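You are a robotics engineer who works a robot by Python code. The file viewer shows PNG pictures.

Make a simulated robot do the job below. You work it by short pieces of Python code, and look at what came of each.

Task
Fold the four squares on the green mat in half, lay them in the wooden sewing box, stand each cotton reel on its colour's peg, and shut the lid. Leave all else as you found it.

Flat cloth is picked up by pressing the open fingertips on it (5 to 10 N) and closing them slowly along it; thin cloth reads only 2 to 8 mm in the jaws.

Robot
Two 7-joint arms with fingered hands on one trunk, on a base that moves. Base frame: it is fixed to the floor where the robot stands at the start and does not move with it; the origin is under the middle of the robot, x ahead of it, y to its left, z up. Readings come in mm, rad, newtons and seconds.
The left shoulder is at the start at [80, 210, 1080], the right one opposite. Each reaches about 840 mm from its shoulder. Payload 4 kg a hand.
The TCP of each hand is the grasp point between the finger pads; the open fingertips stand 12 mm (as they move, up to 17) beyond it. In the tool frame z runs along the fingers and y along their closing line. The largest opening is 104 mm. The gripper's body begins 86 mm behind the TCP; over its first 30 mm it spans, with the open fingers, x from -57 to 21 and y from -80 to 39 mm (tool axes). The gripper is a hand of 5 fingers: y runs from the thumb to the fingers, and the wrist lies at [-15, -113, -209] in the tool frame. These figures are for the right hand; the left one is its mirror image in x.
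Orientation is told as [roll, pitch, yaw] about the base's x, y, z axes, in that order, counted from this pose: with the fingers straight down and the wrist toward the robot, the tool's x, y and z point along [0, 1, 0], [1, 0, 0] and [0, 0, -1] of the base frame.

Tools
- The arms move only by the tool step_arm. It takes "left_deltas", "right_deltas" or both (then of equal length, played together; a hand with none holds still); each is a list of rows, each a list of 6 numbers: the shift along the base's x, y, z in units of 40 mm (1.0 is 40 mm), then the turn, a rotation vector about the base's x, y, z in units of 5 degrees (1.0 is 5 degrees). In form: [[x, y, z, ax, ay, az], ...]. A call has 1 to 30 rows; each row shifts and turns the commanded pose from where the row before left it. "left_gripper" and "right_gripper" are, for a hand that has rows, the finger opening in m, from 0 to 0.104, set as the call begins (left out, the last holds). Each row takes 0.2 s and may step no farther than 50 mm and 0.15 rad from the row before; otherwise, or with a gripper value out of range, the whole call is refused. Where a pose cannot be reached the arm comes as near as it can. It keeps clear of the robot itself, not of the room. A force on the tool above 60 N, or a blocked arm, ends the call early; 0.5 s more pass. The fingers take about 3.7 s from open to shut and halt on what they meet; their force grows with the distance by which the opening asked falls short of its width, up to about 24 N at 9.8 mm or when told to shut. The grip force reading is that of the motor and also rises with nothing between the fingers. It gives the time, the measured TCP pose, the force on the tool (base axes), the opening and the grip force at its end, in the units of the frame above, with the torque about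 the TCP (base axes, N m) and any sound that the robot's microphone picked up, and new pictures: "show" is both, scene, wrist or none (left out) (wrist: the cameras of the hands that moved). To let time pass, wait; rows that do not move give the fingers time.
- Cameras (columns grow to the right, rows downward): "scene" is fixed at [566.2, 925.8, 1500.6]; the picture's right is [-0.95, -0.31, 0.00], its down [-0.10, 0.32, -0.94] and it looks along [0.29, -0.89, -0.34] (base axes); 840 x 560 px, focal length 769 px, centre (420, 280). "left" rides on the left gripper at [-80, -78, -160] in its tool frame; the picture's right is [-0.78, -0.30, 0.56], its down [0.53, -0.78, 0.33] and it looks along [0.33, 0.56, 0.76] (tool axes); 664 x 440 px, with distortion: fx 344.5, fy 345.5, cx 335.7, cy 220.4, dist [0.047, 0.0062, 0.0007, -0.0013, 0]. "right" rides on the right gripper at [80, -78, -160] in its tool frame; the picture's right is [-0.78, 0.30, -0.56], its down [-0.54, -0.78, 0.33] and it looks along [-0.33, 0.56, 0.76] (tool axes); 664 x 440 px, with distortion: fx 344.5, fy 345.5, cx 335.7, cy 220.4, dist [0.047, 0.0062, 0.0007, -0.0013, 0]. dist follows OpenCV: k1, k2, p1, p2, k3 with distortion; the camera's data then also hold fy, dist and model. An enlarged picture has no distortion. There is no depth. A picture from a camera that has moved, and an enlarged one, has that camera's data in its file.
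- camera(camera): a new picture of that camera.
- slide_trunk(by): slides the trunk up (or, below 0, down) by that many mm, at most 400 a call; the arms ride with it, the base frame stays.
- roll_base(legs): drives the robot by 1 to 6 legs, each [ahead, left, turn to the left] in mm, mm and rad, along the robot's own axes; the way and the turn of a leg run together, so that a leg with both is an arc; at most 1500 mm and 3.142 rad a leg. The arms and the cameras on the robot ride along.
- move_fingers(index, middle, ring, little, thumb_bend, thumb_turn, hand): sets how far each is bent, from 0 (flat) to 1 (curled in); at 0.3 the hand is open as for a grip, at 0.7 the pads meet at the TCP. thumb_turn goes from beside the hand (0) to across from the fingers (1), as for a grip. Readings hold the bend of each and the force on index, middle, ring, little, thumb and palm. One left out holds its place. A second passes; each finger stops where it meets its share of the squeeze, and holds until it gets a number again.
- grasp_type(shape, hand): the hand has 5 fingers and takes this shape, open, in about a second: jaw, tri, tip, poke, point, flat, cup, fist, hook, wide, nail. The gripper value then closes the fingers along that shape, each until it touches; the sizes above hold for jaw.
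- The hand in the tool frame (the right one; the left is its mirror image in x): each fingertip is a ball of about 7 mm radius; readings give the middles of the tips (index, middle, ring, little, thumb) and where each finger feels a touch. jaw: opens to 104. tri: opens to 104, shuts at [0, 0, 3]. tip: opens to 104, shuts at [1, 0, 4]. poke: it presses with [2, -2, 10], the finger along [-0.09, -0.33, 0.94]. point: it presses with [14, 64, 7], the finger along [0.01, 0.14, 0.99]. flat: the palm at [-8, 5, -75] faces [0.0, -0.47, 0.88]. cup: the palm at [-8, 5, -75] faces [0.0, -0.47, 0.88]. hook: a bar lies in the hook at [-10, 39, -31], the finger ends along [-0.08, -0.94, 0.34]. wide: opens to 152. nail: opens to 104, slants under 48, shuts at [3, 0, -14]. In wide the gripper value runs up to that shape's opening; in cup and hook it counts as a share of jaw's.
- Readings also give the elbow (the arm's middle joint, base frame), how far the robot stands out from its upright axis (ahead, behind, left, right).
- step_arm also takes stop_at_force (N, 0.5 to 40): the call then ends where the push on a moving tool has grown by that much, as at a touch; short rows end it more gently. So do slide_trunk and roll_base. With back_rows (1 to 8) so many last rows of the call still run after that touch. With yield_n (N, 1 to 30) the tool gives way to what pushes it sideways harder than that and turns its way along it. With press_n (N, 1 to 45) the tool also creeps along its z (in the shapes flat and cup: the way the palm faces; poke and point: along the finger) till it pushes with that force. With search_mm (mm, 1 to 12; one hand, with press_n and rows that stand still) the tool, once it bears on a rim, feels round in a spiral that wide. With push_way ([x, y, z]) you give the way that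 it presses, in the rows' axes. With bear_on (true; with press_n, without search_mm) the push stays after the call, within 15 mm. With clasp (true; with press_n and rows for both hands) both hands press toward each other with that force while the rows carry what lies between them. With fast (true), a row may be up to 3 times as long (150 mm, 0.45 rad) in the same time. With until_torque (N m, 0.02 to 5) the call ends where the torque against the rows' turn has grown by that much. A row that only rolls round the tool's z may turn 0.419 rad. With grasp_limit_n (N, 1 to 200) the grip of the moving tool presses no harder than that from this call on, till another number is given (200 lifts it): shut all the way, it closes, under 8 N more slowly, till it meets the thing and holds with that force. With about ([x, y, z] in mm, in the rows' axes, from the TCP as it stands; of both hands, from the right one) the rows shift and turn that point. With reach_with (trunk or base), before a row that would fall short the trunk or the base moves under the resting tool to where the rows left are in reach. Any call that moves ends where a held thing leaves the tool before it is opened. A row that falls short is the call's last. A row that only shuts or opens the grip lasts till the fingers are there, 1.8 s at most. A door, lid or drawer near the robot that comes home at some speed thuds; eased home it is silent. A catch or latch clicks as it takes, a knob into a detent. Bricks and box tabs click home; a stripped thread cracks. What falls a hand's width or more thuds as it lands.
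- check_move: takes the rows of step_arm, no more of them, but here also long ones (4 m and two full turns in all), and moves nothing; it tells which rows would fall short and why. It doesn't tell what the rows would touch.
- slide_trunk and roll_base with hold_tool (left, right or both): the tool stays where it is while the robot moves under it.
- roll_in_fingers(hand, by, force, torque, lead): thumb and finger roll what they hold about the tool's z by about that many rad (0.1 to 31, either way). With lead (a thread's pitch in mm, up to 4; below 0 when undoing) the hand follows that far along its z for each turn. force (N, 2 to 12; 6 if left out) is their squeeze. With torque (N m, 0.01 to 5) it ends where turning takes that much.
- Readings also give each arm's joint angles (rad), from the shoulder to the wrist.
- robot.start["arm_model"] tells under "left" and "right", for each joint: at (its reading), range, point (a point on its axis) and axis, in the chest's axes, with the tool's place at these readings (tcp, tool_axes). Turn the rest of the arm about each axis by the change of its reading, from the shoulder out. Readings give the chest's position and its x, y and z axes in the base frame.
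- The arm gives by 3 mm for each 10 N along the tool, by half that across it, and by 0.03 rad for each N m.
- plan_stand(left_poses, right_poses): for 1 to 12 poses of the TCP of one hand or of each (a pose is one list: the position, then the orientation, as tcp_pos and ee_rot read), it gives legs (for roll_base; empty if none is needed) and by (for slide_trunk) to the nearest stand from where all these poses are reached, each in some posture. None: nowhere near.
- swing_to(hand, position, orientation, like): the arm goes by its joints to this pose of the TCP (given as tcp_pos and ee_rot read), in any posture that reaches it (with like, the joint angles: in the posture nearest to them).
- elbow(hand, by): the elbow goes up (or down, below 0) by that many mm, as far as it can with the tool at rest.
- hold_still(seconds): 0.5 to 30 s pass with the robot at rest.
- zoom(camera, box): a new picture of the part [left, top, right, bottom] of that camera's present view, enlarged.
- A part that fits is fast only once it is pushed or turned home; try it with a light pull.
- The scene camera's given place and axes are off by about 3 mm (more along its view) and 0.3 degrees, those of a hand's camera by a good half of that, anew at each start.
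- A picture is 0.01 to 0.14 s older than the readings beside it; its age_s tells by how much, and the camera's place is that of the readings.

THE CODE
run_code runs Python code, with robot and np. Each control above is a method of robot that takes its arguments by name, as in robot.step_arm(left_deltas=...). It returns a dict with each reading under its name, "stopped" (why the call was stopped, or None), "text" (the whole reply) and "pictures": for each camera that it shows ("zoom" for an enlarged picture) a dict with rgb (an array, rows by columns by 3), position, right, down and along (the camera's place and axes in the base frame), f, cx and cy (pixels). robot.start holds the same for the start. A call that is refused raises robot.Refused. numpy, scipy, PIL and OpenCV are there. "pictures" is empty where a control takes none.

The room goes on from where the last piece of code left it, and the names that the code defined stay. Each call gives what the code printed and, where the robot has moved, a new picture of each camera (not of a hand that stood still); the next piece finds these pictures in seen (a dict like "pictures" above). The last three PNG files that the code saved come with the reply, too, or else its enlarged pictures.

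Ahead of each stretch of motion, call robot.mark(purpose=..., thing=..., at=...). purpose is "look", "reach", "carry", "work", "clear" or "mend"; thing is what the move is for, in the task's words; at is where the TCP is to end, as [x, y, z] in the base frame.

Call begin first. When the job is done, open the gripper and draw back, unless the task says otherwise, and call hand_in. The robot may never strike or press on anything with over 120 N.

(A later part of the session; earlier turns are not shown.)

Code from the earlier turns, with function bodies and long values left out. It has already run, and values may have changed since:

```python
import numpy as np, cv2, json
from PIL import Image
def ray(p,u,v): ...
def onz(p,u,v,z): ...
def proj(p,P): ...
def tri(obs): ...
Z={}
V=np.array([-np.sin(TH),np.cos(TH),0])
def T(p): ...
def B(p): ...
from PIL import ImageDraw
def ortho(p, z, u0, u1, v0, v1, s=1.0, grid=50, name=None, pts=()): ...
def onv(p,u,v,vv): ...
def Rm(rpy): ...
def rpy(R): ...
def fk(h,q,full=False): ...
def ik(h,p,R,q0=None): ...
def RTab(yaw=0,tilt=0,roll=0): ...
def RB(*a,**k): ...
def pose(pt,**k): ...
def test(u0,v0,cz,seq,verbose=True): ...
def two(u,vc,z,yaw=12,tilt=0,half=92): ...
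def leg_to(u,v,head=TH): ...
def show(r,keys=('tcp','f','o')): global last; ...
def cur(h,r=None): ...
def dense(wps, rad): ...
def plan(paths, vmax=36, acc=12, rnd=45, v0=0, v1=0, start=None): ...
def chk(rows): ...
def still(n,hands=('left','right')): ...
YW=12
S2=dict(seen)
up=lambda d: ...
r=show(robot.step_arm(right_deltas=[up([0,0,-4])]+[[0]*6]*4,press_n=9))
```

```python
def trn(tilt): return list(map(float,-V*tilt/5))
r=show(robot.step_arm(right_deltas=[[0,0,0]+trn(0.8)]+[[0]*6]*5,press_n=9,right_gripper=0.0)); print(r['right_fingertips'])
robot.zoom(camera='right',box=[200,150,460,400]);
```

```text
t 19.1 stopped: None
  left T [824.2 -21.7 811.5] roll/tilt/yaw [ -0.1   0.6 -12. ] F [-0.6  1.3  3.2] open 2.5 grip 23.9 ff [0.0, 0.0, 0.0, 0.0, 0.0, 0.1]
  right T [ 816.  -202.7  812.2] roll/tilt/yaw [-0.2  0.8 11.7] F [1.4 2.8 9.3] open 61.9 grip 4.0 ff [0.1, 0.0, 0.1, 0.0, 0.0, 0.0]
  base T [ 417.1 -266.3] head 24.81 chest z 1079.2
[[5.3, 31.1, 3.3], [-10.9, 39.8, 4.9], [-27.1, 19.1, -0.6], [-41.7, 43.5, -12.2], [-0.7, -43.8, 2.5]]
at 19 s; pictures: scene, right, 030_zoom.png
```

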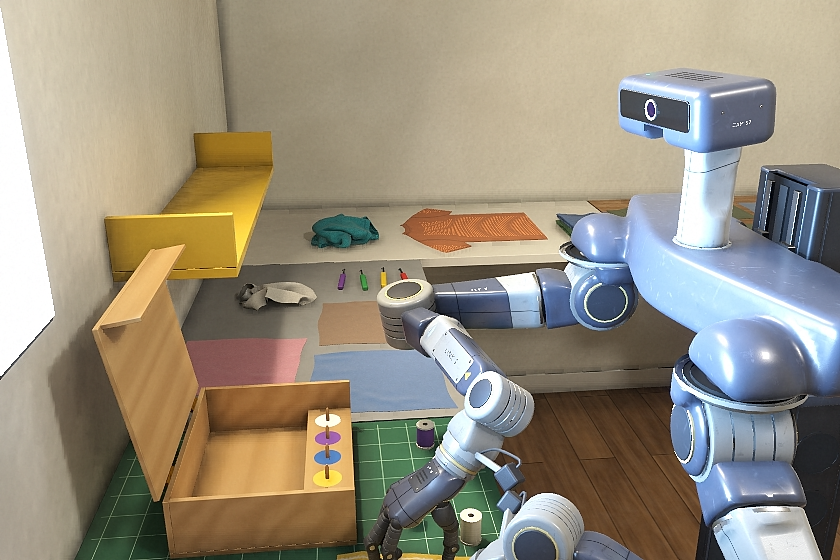

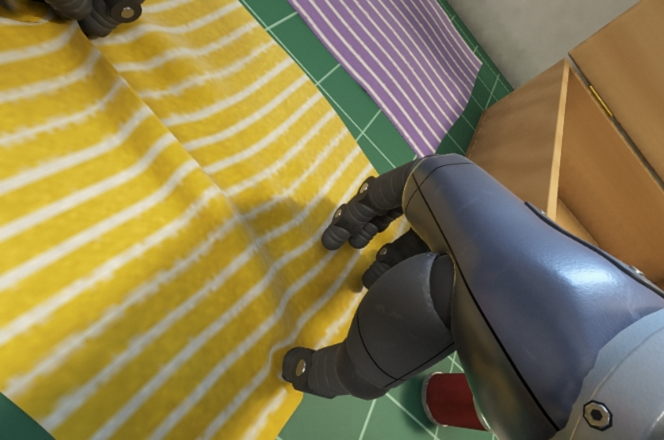

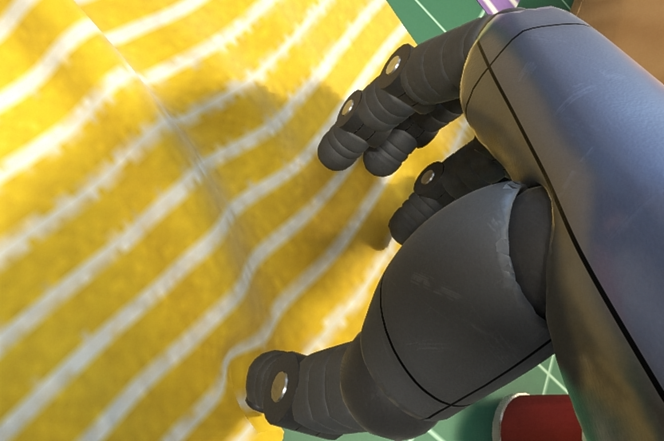

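```python
r=show(robot.step_arm(right_deltas=[[0]*6]*8,press_n=6,right_gripper=0.0)); print(r['right_fingertips'])
robot.zoom(camera='right',box=[200,150,460,400]);
```

```text
t 21.4 stopped: None
  left T [824.3 -22.5 811.5] roll/tilt/yaw [  0.    0.5 -12. ] F [-0.6  1.4  3.6] open 2.5 grip 24.3 ff [0.0, 0.0, 0.0, 0.0, 0.0, 0.0]
  right T [ 815.8 -204.   812.4] roll/tilt/yaw [-0.3  1.1 11.7] F [1.1 3.2 7.6] open 7.6 grip 23.7 ff [1.4, 0.0, 0.0, 0.1, 0.1, 0.0]
  base T [ 417.  -266.4] head 24.81 chest z 1079.2
[[6.2, 7.5, 4.5], [-10.4, 8.5, 1.9], [-26.6, 4.4, -0.5], [-43.3, 39.8, -11.6], [2.0, -5.9, 0.6]]
at 22 s; pictures: scene, right, 033_zoom.png
```

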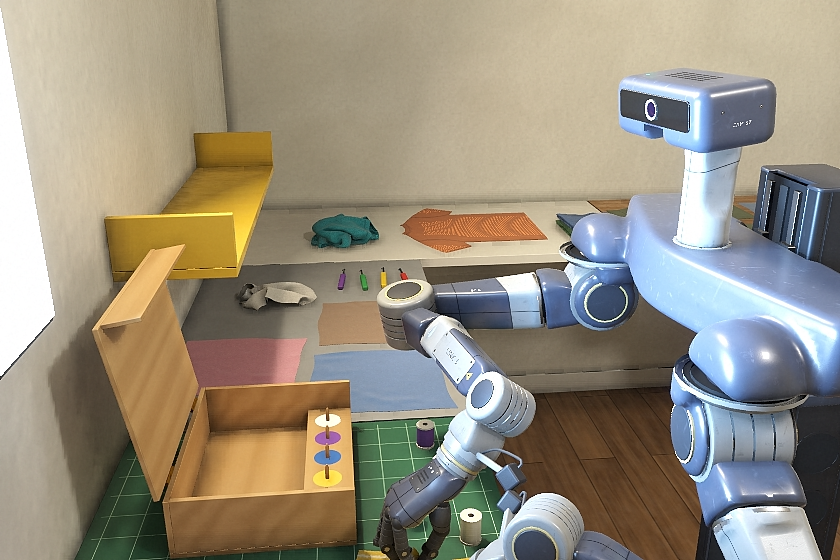

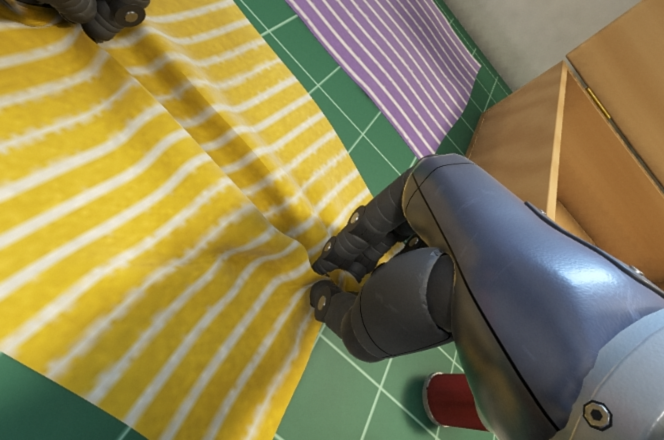

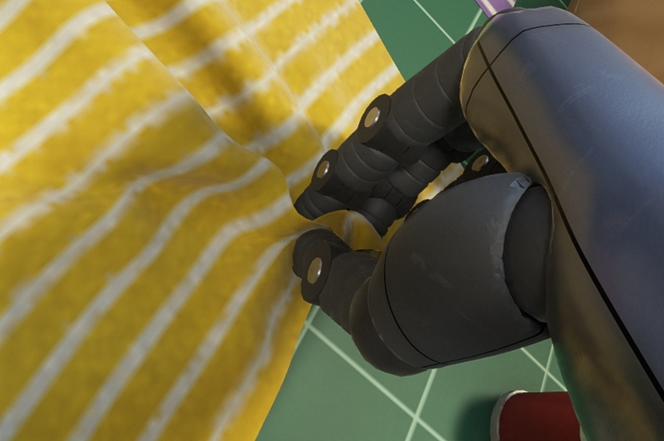

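```python
S3=dict(seen)
RL,RR=RTab(yaw=-YW,tilt=5),RTab(yaw=YW,tilt=5)
robot.mark(purpose='work',thing='yellow square (fold in half)',at=B([835,-200,990]).tolist())
rows=plan({'left':[([822,-19,870],RTab(yaw=-YW)),([835,-19,990],RL)],'right':[([818,-200,870],RTab(yaw=YW)),([835,-200,990],RR)]},vmax=20,acc=6)
chk(rows)
r=show(robot.step_arm(**rows))
```

```text
check: 12 rows: every row is in reach
left fingertips at the last pose, as now bent (base frame): [[786.0, 323.0, 986.0], [764.0, 336.0, 988.0], [769.0, 354.0, 989.0], [767.0, 370.0, 1001.0], [780.0, 327.0, 993.0]]
right fingertips at the last pose, as now bent (base frame): [[843.0, 171.0, 981.0], [854.0, 157.0, 984.0], [861.0, 142.0, 985.0], [899.0, 150.0, 1001.0], [835.0, 159.0, 984.0]]
t 25.4 stopped: None
  left T [835.8 -18.6 988.3] roll/tilt/yaw [  0.1   5.  -12.1] F [ 0.3 -0.  -0.3] open 2.2 grip 24.0 ff [0.0, 0.1, 0.1, 0.0, 0.0, 0.1]
  right T [ 834.4 -199.2  985.6] roll/tilt/yaw [-0.2  4.4 12.3] F [-0.1  2.1 -0.1] open 3.9 grip 23.2 ff [0.1, 0.0, 0.0, 0.1, 0.1, 0.0]
  base T [ 417.  -266.3] head 24.81 chest z 1078.9
at 25 s; pictures: scene, right, left
```

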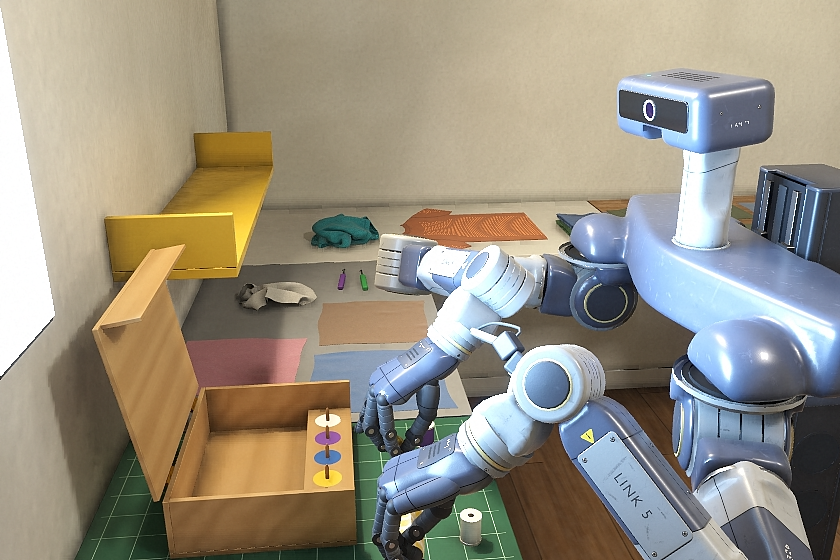

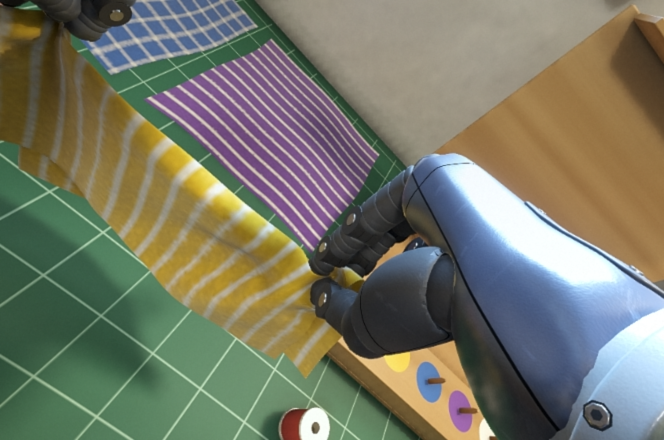

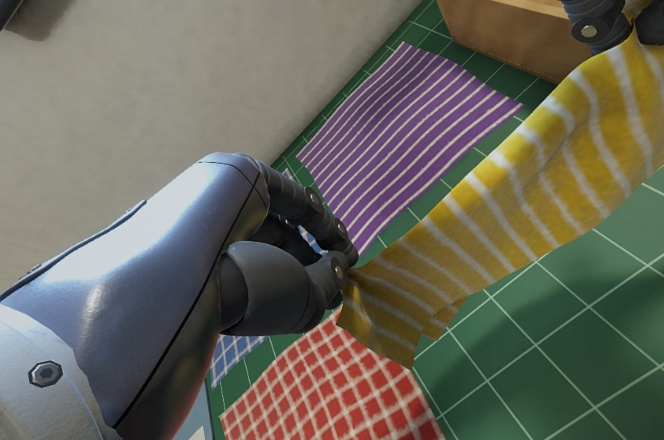

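```python
def orthoU(p,uu,v0,v1,z0,z1,s=3,grid=25,name=None):
    zs=np.arange(z1,z0,-1/s); vs=np.arange(v1,v0,-1/s)
    VV,ZZ=np.meshgrid(vs,zs)
    X=B(np.stack([np.full(VV.size,uu),VV.ravel(),ZZ.ravel()],1))
    px=proj(p,X).astype(np.float32)
    c=(X-np.array(p['position'])); px[c@np.array(p['along'])<0.45*np.linalg.norm(c,axis=1)]=-10
    im=cv2.remap(p['rgb'],px[:,0].reshape(VV.shape),px[:,1].reshape(VV.shape),cv2.INTER_CUBIC)
    I=Image.fromarray(im); D=ImageDraw.Draw(I,'RGBA')
    for z in range(int(np.ceil(z0/grid)*grid),int(z1),grid):
        D.line([(0,(z1-z)*s),(I.width,(z1-z)*s)],fill=(0,255,255,70)); D.text((2,(z1-z)*s),str(z),fill=(255,0,255,255))
    for v in range(int(np.ceil(v0/grid)*grid),int(v1),grid):
        D.line([((v1-v)*s,0),((v1-v)*s,I.height)],fill=(0,255,255,70)); D.text(((v1-v)*s+2,2),str(v),fill=(255,0,255,255))
    if name: I.save(name)
    return I
S4=dict(seen)
a=orthoU(S4['left'],835,-270,50,820,1020); b=orthoU(S4['right'],835,-270,50,820,1020)
I=Image.new('RGB',(a.width,a.height*2)); I.paste(a,(0,0)); I.paste(b,(0,a.height)); I.save('o1.png')
for h in ('left','right'):
    Image.fromarray(S4[h]['rgb']).resize((1328,880),Image.LANCZOS).save(h+'.png')
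```

```text
at 25 s; pictures: o1.png, left.png, right.png
```

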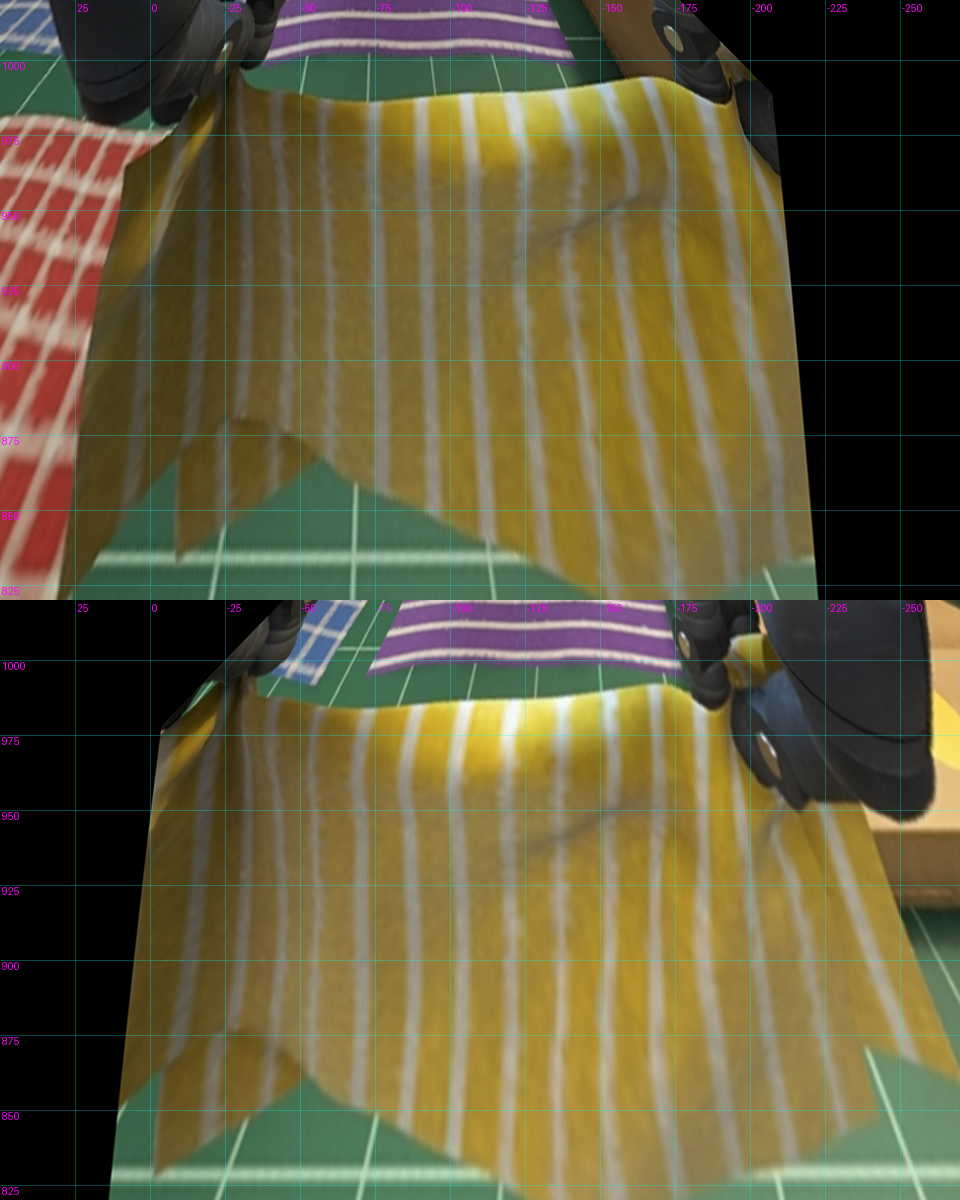

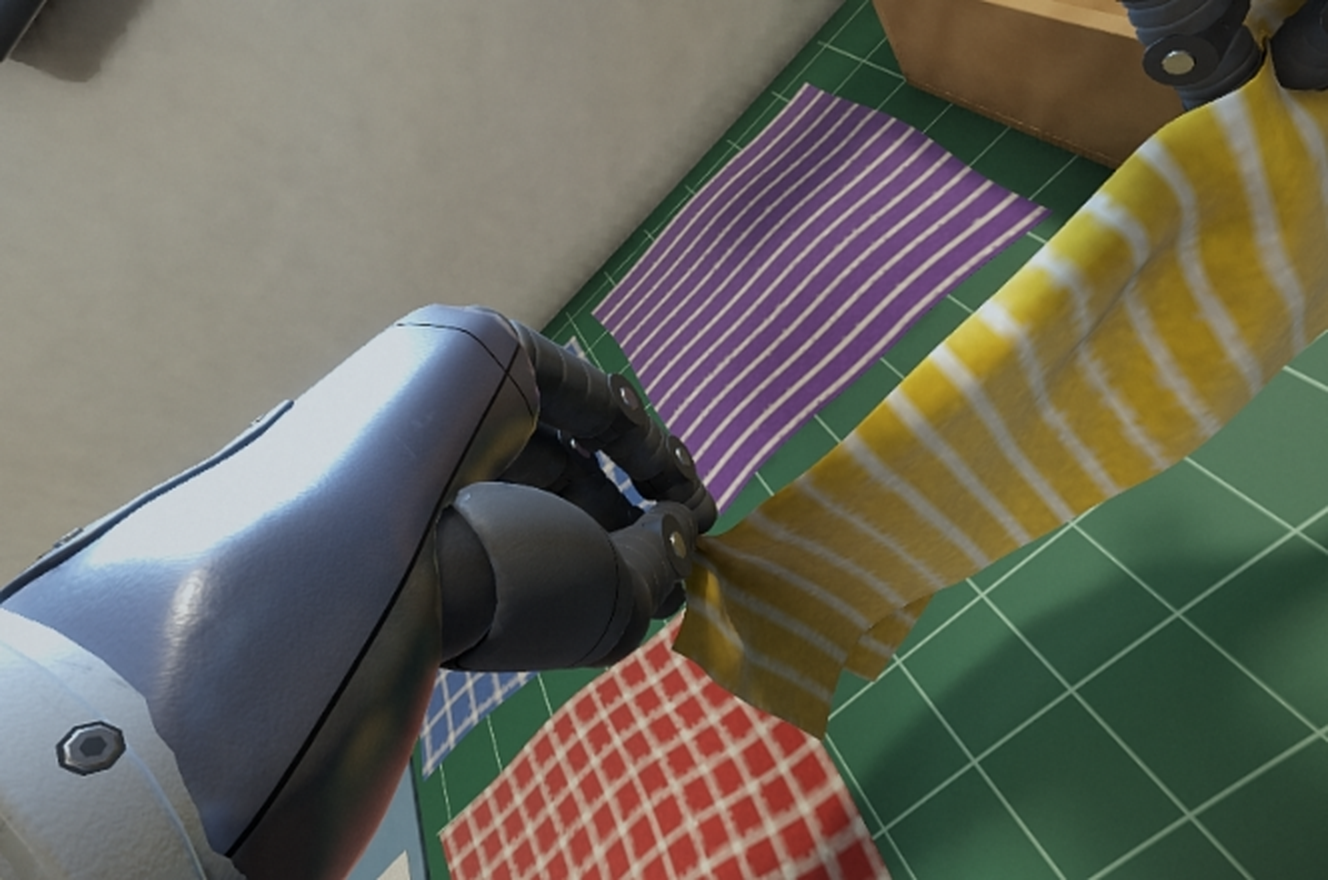

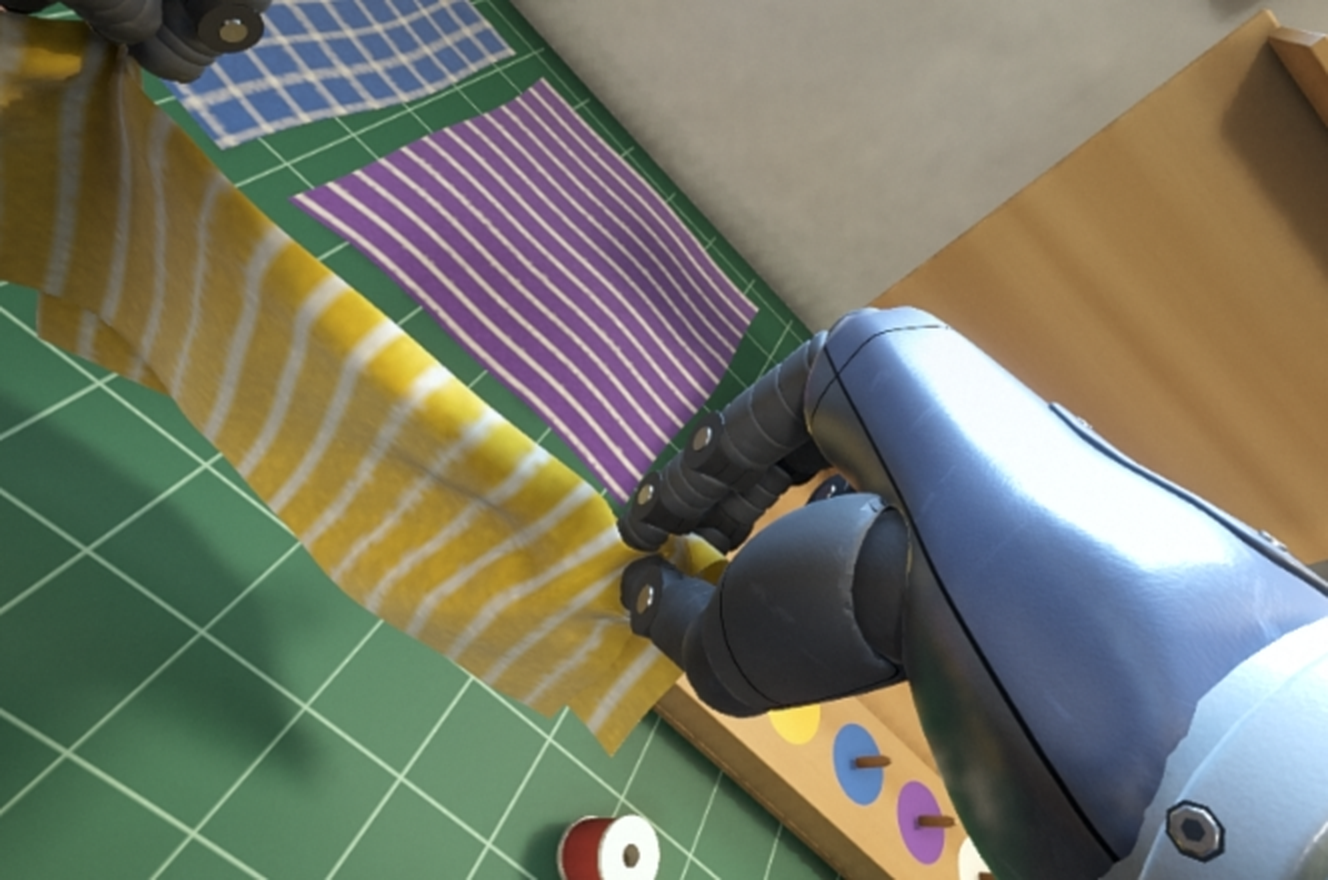

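```python
l,rr_=S4['left'],S4['right']
for nm,a,b in [('back layer L corner',(876,680),(38,335)),('front hem stripe3',(872,622),(118,318)),('front hem stripe2',(838,690),(50,292)),('hem s7',(985,568),(243,472)),('hem s8',(1022,542),(273,510)),('hem s9',(1068,520),(304,550)),('hem s10',(1112,495),(335,581)),('hem s11',(1162,466),(372,608))]:
    X,e=tri([(l,a[0]/2,a[1]/2),(rr_,b[0]/2,b[1]/2)]); print(nm,T(X),e)
```

```text
back layer L corner [824.03 -16.4  863.36] [0.4, 0.4]
front hem stripe3 [833.15 -33.38 888.57] [0.5, 0.5]
front hem stripe2 [841.77   4.5  841.97] [3.2, 3.2]
hem s7 [854.57 -76.2  796.72] [1.3, 1.3]
hem s8 [851.56 -96.66 796.65] [3.0, 3.0]
hem s9 [ 848.55 -118.22  790.58] [3.3, 3.3]
hem s10 [ 844.51 -138.02  794.63] [2.8, 2.8]
hem s11 [ 840.97 -158.4   801.88] [1.0, 1.0]
at 25 s; pictures: none, as the robot has not moved
```

```python
def pair(u,vc,z,tilt=0,half=90,yaw=YW):
    return ([u,vc+half,z],RTab(yaw=-yaw,tilt=tilt)),([u,vc-half,z],RTab(yaw=yaw,tilt=tilt))
def plan2(ws,**k): return plan({'left':[w[0] for w in ws],'right':[w[1] for w in ws]},**k)
rows=plan2([pair(865,-120,1055,tilt=10),pair(1050,-419,1055,tilt=18),pair(1078,-419,970,tilt=20)],vmax=30,acc=5,rnd=[45,45])
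c=chk(rows)
if 'every row is in reach' in c['text']:
    robot.mark(purpose='carry',thing='yellow square',at=B([1000,-509,835]).tolist())
    r=show(robot.step_arm(**rows)); print(r['right_fingertips'],r['left_fingertips'])
    Z['a']=robot.zoom(camera='scene',box=[90,300,420,560])['pictures']['zoom']
```

```text
check: 23 rows: every row is in reach
left fingertips at the last pose, as now bent (base frame): [[1134.0, 140.0, 972.0], [1113.0, 153.0, 969.0], [1117.0, 171.0, 972.0], [1112.0, 186.0, 984.0], [1127.0, 143.0, 977.0]]
right fingertips at the last pose, as now bent (base frame): [[1193.0, -10.0, 967.0], [1202.0, -25.0, 971.0], [1209.0, -41.0, 969.0], [1244.0, -35.0, 995.0], [1187.0, -22.0, 968.0]]
t 31.1 stopped: None
  left T [1077.1 -328.9  970. ] roll/tilt/yaw [  0.   19.7 -12.2] F [ 0.6 -0.5  0.5] open 2.2 grip 23.9 ff [0.0, 0.1, 0.0, 0.1, 0.1, 0.0]
  right T [1078.2 -508.8  970. ] roll/tilt/yaw [-0.1 20.1 12.3] F [ 0.9  0.3 -1.1] open 3.9 grip 23.9 ff [0.0, 0.0, 0.1, 0.0, 0.0, 0.0]
  base T [ 417.  -266.3] head 24.81 chest z 1080.0
[[8.3, 6.0, 4.7], [-9.2, 5.7, 0.6], [-27.2, 1.0, 0.1], [-43.3, 39.8, -11.6], [0.7, -4.7, -0.5]] [[-6.6, 14.3, 2.9], [9.6, -2.9, -0.1], [26.5, 5.4, 0.2], [43.1, 7.4, -12.0], [-1.2, 10.8, -4.3]]
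at 31 s; pictures: scene, right, left, 040_zoom.png
```

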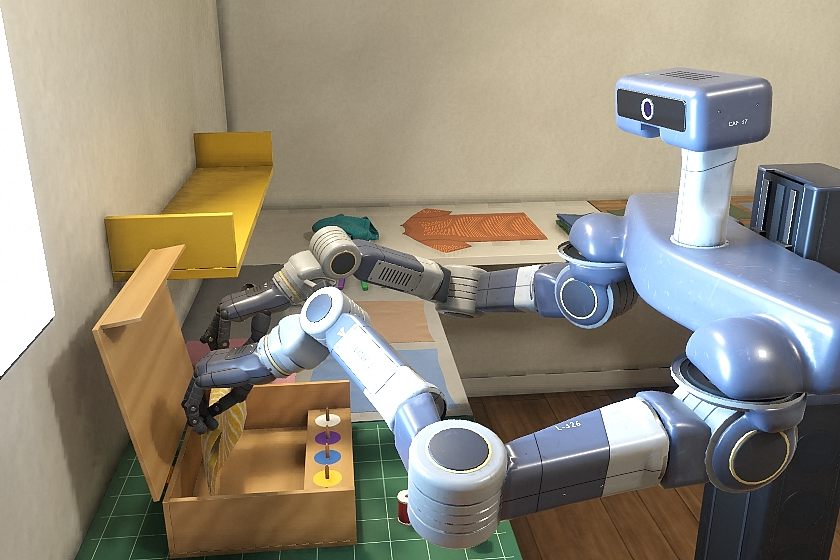

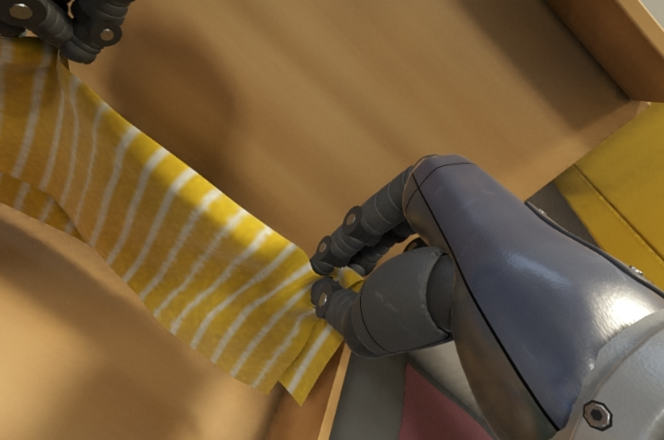

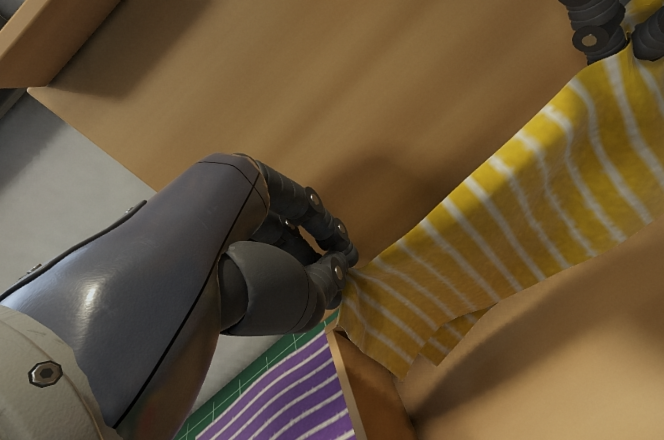

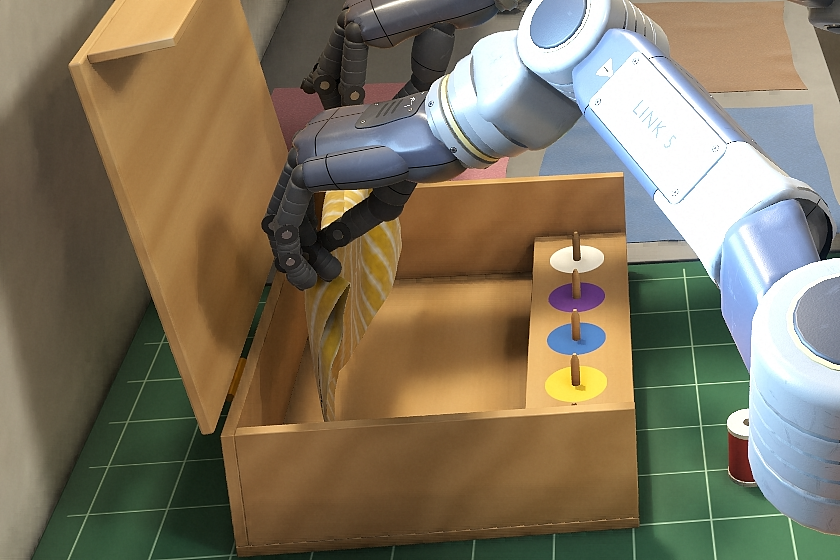

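```python
S5=dict(seen); za=Z['a']
print('hem L',onv(za,330,420,-305),'R bulge',onv(za,401,240,-530),onv(za,385,300,-480),'R little',onv(za,302,83,-543),'L finger',onv(za,263,225,-330), 'L knuckle',onv(za,293,135,-330))
l,rr_=S5['left'],S5['right']
for nm,a,b in [('hem s3',(443,318),(19,179)),('hem s5',(480,309),(57,202)),('hem s6',(497,300),(72,220)),('hem s7',(519,290),(89,244)),('hem s8',(542,279),(107,263)),('hem s9',(565,267),(123,280)),('hem s10',(590,255),(140,297))]:
    X,e=tri([(l,*a),(rr_,*b)]); print(nm,T(X),e)
print(T(tri([(l,403,378),(za,330,422)])[0]))
print(T(r['left_elbow']),T(r['right_elbow']))
```

```text
hem L [1082.48 -305.    870.58] R bulge [1061.19 -530.    872.57] [1069.27 -480.    850.95] R little [1124.97 -543.   1000.47] L finger [1115.42 -330.    998.19] L knuckle [1091.46 -330.   1058.61]
hem s3 [1058.54 -356.18  915.38] [2.9, 2.9]
hem s5 [1055.18 -375.49  914.76] [1.7, 1.7]
hem s6 [1054.94 -385.66  911.35] [1.1, 1.1]
hem s7 [1055.14 -398.38  904.54] [0.2, 0.2]
hem s8 [1053.73 -411.43  902.41] [0.1, 0.1]
hem s9 [1051.02 -423.86  903.13] [0.0, 0.0]
hem s10 [1048.87 -436.52  902.83] [0.2, 0.2]
[1079.49 -301.76  869.58]
[ 793.6    -1.73 1074.  ] [ 674.66 -704.99  998.  ]
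at 31 s; pictures: none, as the robot has not moved
```

```python
rows=plan2([pair(1102,-419,940,tilt=22),pair(1040,-419,900,tilt=14),pair(993,-419,846,tilt=4)],vmax=14,acc=4,rnd=[8,50])
print(plan.pts['left'].round(0))
c=chk(rows)
if 'every row is in reach' in c['text']:
    r=show(robot.step_arm(**rows))
    Z['a']=robot.zoom(camera='scene',box=[130,340,400,540])['pictures']['zoom']
```

```text
[[1077. -329.  970.]
 [1079. -329.  968.]
 [1083. -329.  963.]
 [1090. -329.  954.]
 [1099. -329.  943.]
 [1091. -329.  933.]
 [1080. -329.  926.]
 [1068. -329.  918.]
 [1057. -329.  910.]
 [1046. -329.  901.]
 [1035. -329.  892.]
 [1025. -329.  882.]
 [1016. -329.  872.]
 [1006. -329.  861.]
 [ 999. -329.  853.]
 [ 995. -329.  848.]
 [ 993. -329.  846.]]
check: 16 rows: every row is in reach
left fingertips at the last pose, as now bent (base frame): [[1057.0, 105.0, 844.0], [1036.0, 118.0, 846.0], [1041.0, 136.0, 846.0], [1038.0, 152.0, 858.0], [1051.0, 110.0, 851.0]]
right fingertips at the last pose, as now bent (base frame): [[1114.0, -45.0, 842.0], [1125.0, -60.0, 845.0], [1131.0, -77.0, 845.0], [1171.0, -68.0, 861.0], [1109.0, -58.0, 846.0]]
t 35.1 stopped: None
  left T [ 993.1 -328.8  846.1] roll/tilt/yaw [  0.    4.2 -11.9] F [ 0.4 -0.1 -0.3] open 2.2 grip 24.1 ff [0.1, 0.0, 0.1, 0.0, 0.0, 0.0]
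  right T [ 992.3 -509.3  846.7] roll/tilt/yaw [ 0.4  4.2 11.7] F [ 1.   0.8 -0.6] open 3.9 grip 24.0 ff [0.0, 0.0, 0.0, 0.0, 0.0, 0.0]
  base T [ 417.  -266.3] head 24.81 chest z 1079.3
at 35 s; pictures: scene, right, left, 044_zoom.png
```

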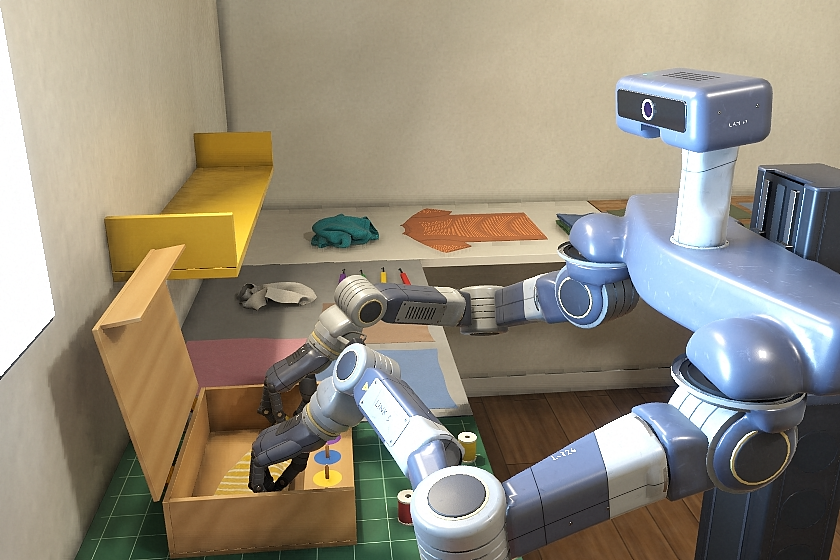

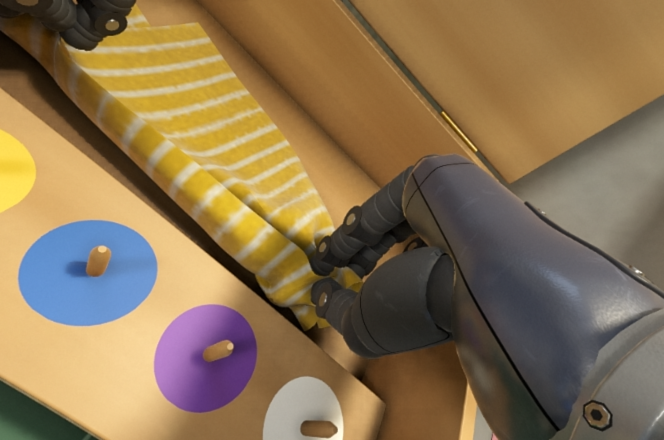

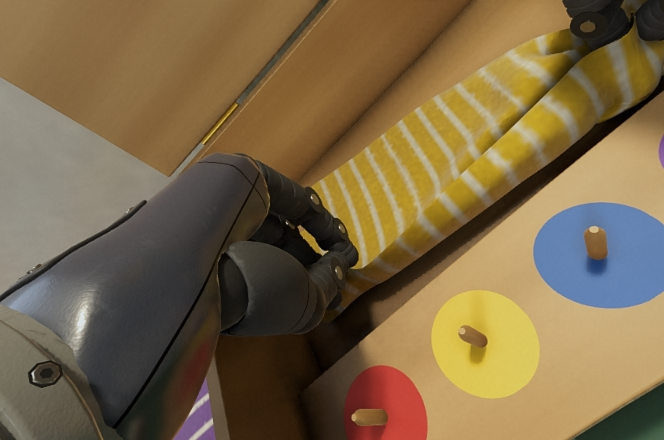

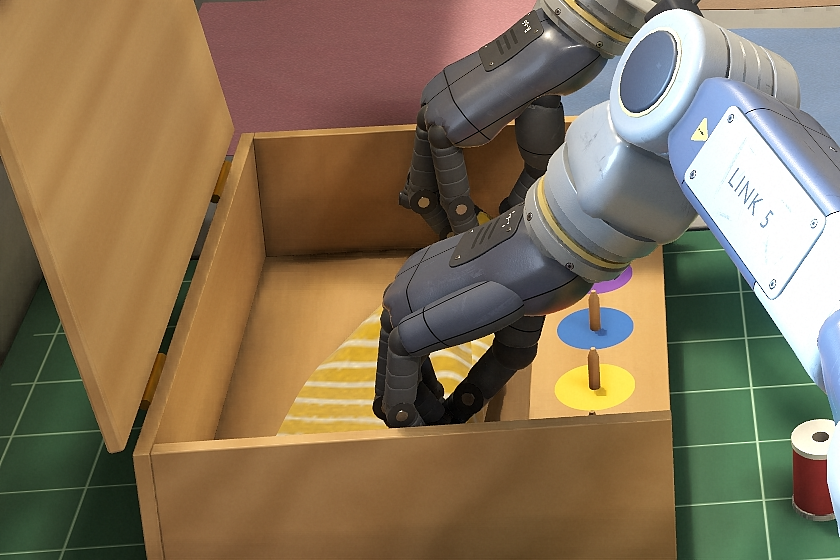

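```python
S6=dict(seen)
def sheet(ims,name,horizontal=False):
    if horizontal:
        I=Image.new('RGB',(sum(i.width for i in ims),max(i.height for i in ims))); x=0
        for i in ims: I.paste(i,(x,0)); x+=i.width
    else:
        I=Image.new('RGB',(max(i.width for i in ims),sum(i.height for i in ims))); y=0
        for i in ims: I.paste(i,(0,y)); y+=i.height
    I.save(name)
def boxmap(pics,z=813,name='o1.png'):
    sheet([ortho(p,z,940,1150,-600,-250,s=2.6,grid=25) for p in pics],name)
boxmap([S6['left'],S6['right'],Z['a']])
```

```text
at 35 s; pictures: o1.png
```

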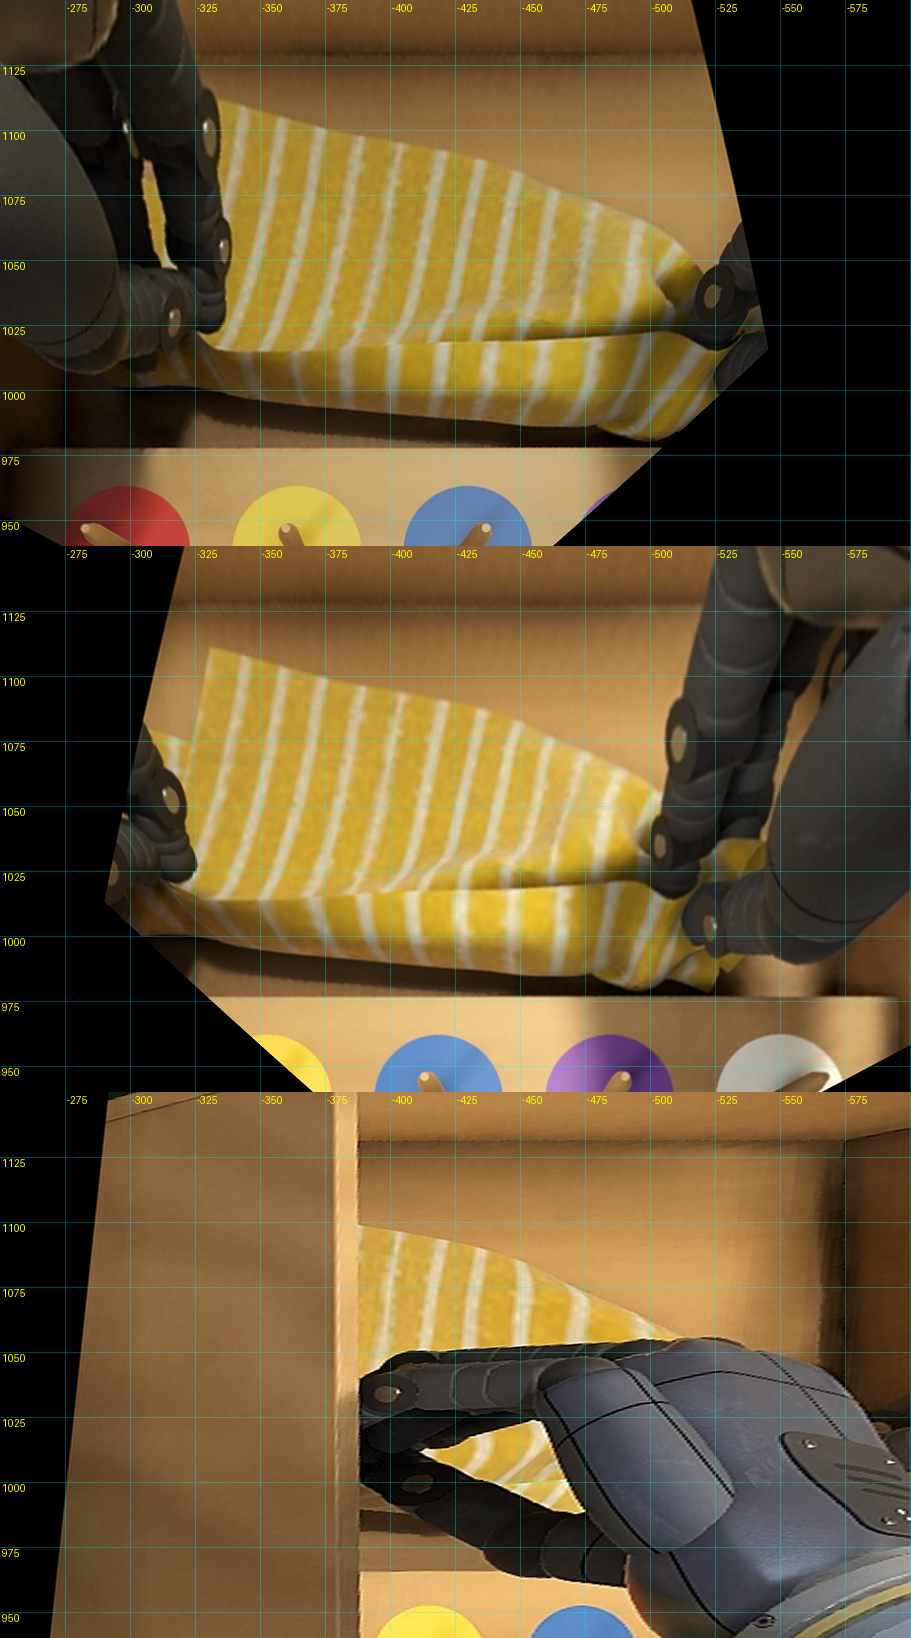

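```python
ortho(S3['right'],803,670,1000,-280,60,s=2.6,grid=25,name='o2.png');
ortho(S2['left'],803,670,1000,-280,60,s=2.6,grid=25,name='o3.png');
Image.fromarray(S5['right']['rgb']).resize((1328,880),Image.LANCZOS).save('right.png')
```

```text
at 35 s; pictures: o2.png, o3.png, right.png
```

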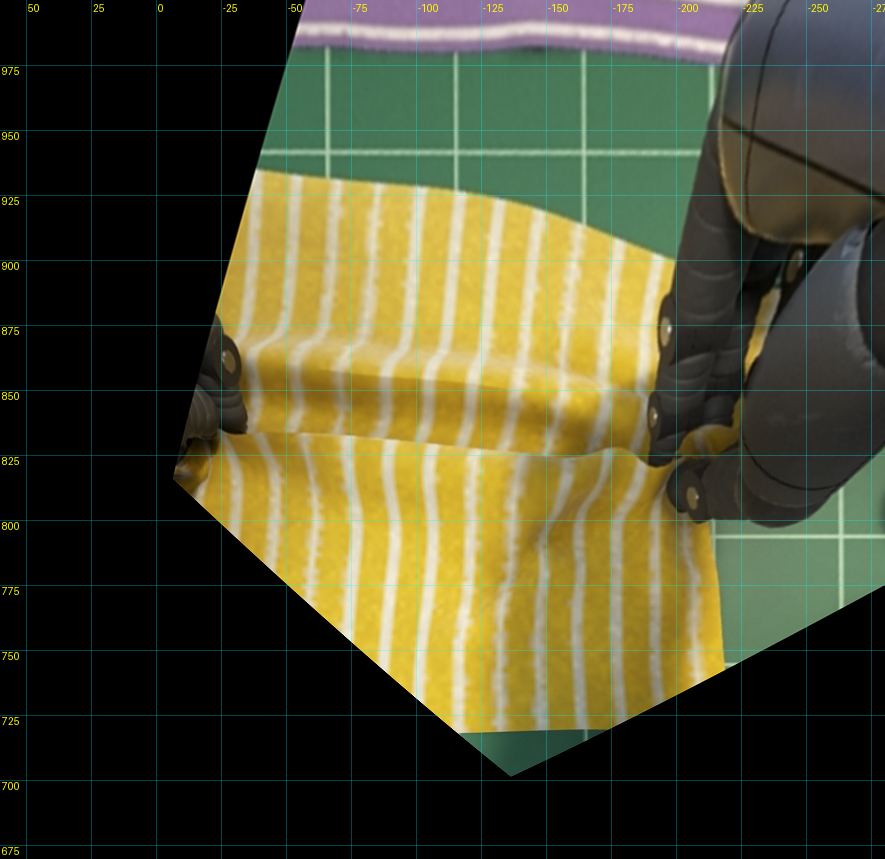

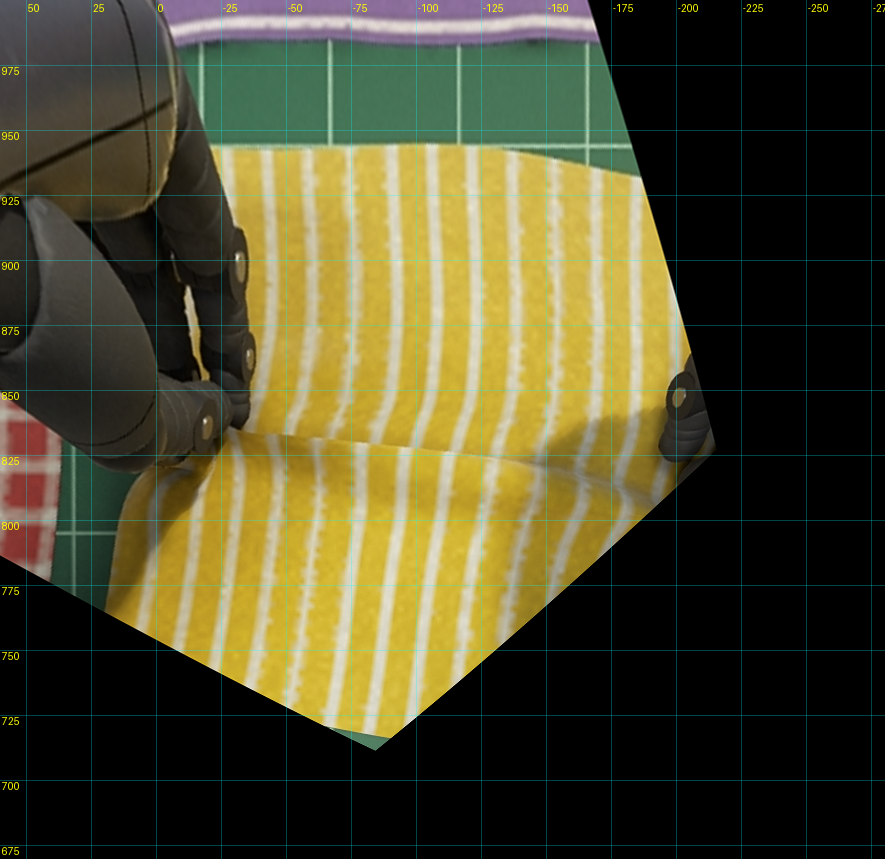

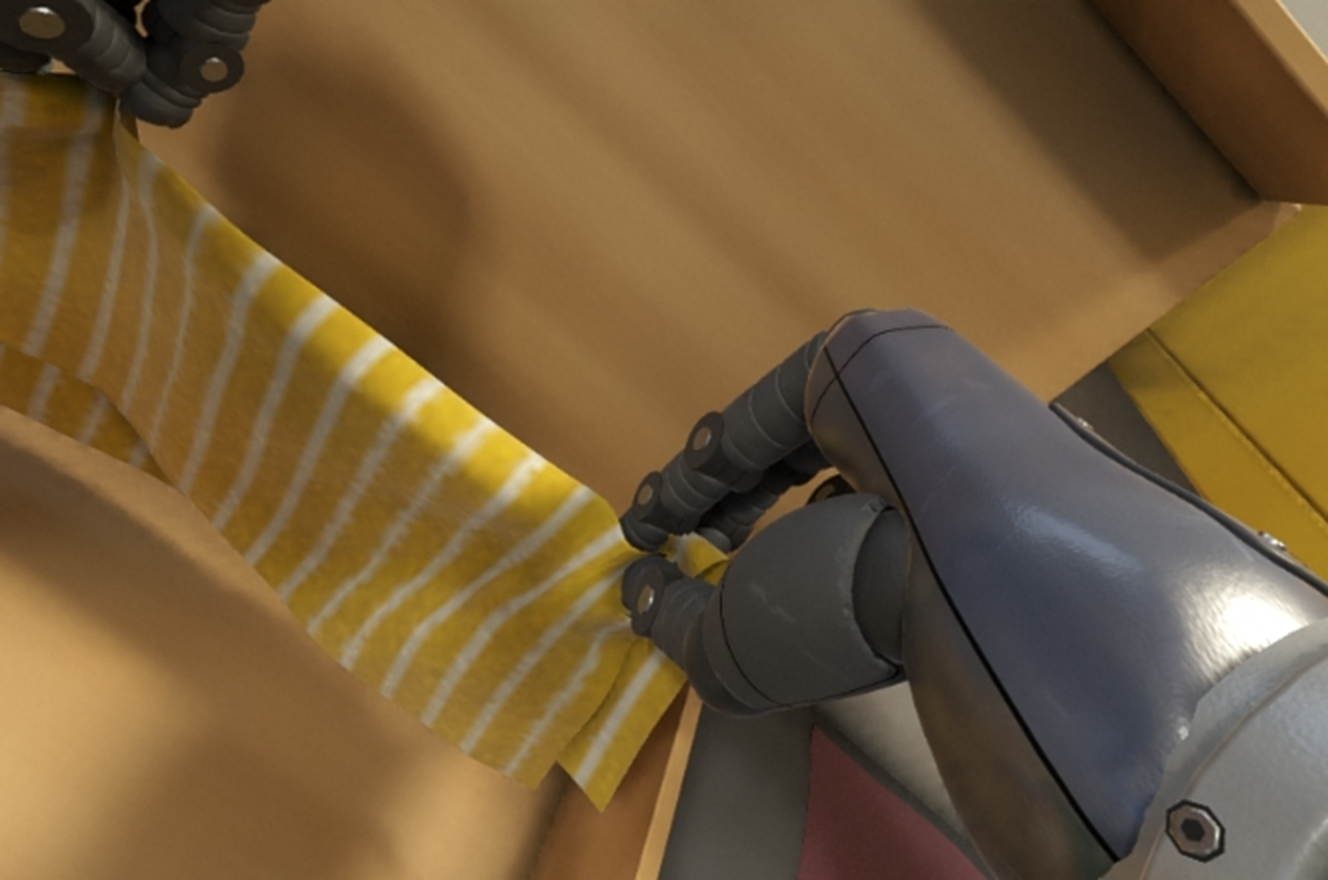

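```python
def lr(ul,zl,ur,zr,tilt,vl=-329,vr=-509,yaw=YW):
    return ([ul,vl,zl],RTab(yaw=-yaw,tilt=tilt)),([ur,vr,zr],RTab(yaw=yaw,tilt=tilt))
rows=plan2([lr(1055,925,1050,920,16),lr(1101,955,1096,942,27),lr(1101,918,1096,903,28)],vmax=16,acc=4,rnd=[30,12])
c=chk(rows)
if 'every row is in reach' in c['text']:
    robot.mark(purpose='mend',thing='yellow square',at=B([1020,-509,828]).tolist())
    r=show(robot.step_arm(**rows))
    Z['a']=robot.zoom(camera='scene',box=[130,340,400,540])['pictures']['zoom']
```

```text
check: 16 rows: every row is in reach
left fingertips at the last pose, as now bent (base frame): [[1155.0, 149.0, 922.0], [1135.0, 162.0, 917.0], [1138.0, 180.0, 920.0], [1131.0, 195.0, 932.0], [1147.0, 154.0, 927.0]]
right fingertips at the last pose, as now bent (base frame): [[1210.0, -2.0, 901.0], [1219.0, -17.0, 904.0], [1225.0, -34.0, 902.0], [1258.0, -30.0, 932.0], [1204.0, -15.0, 900.0]]
t 38.8 stopped: None
  left T [1101.5 -329.   917.7] roll/tilt/yaw [  0.1  28.1 -12. ] F [ 0.2 -0.1 -1.3] open 2.2 grip 23.8 ff [0.0, 0.1, 0.1, 0.0, 0.1, 0.0]
  right T [1096.  -508.6  902.1] roll/tilt/yaw [-0.3 27.8 12.1] F [-0.4  1.5  1.4] open 3.9 grip 23.8 ff [0.1, 0.1, 0.0, 0.0, 0.1, 0.0]
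  base T [ 417.  -266.3] head 24.81 chest z 1079.1
at 39 s; pictures: scene, right, left, 048_zoom.png
```

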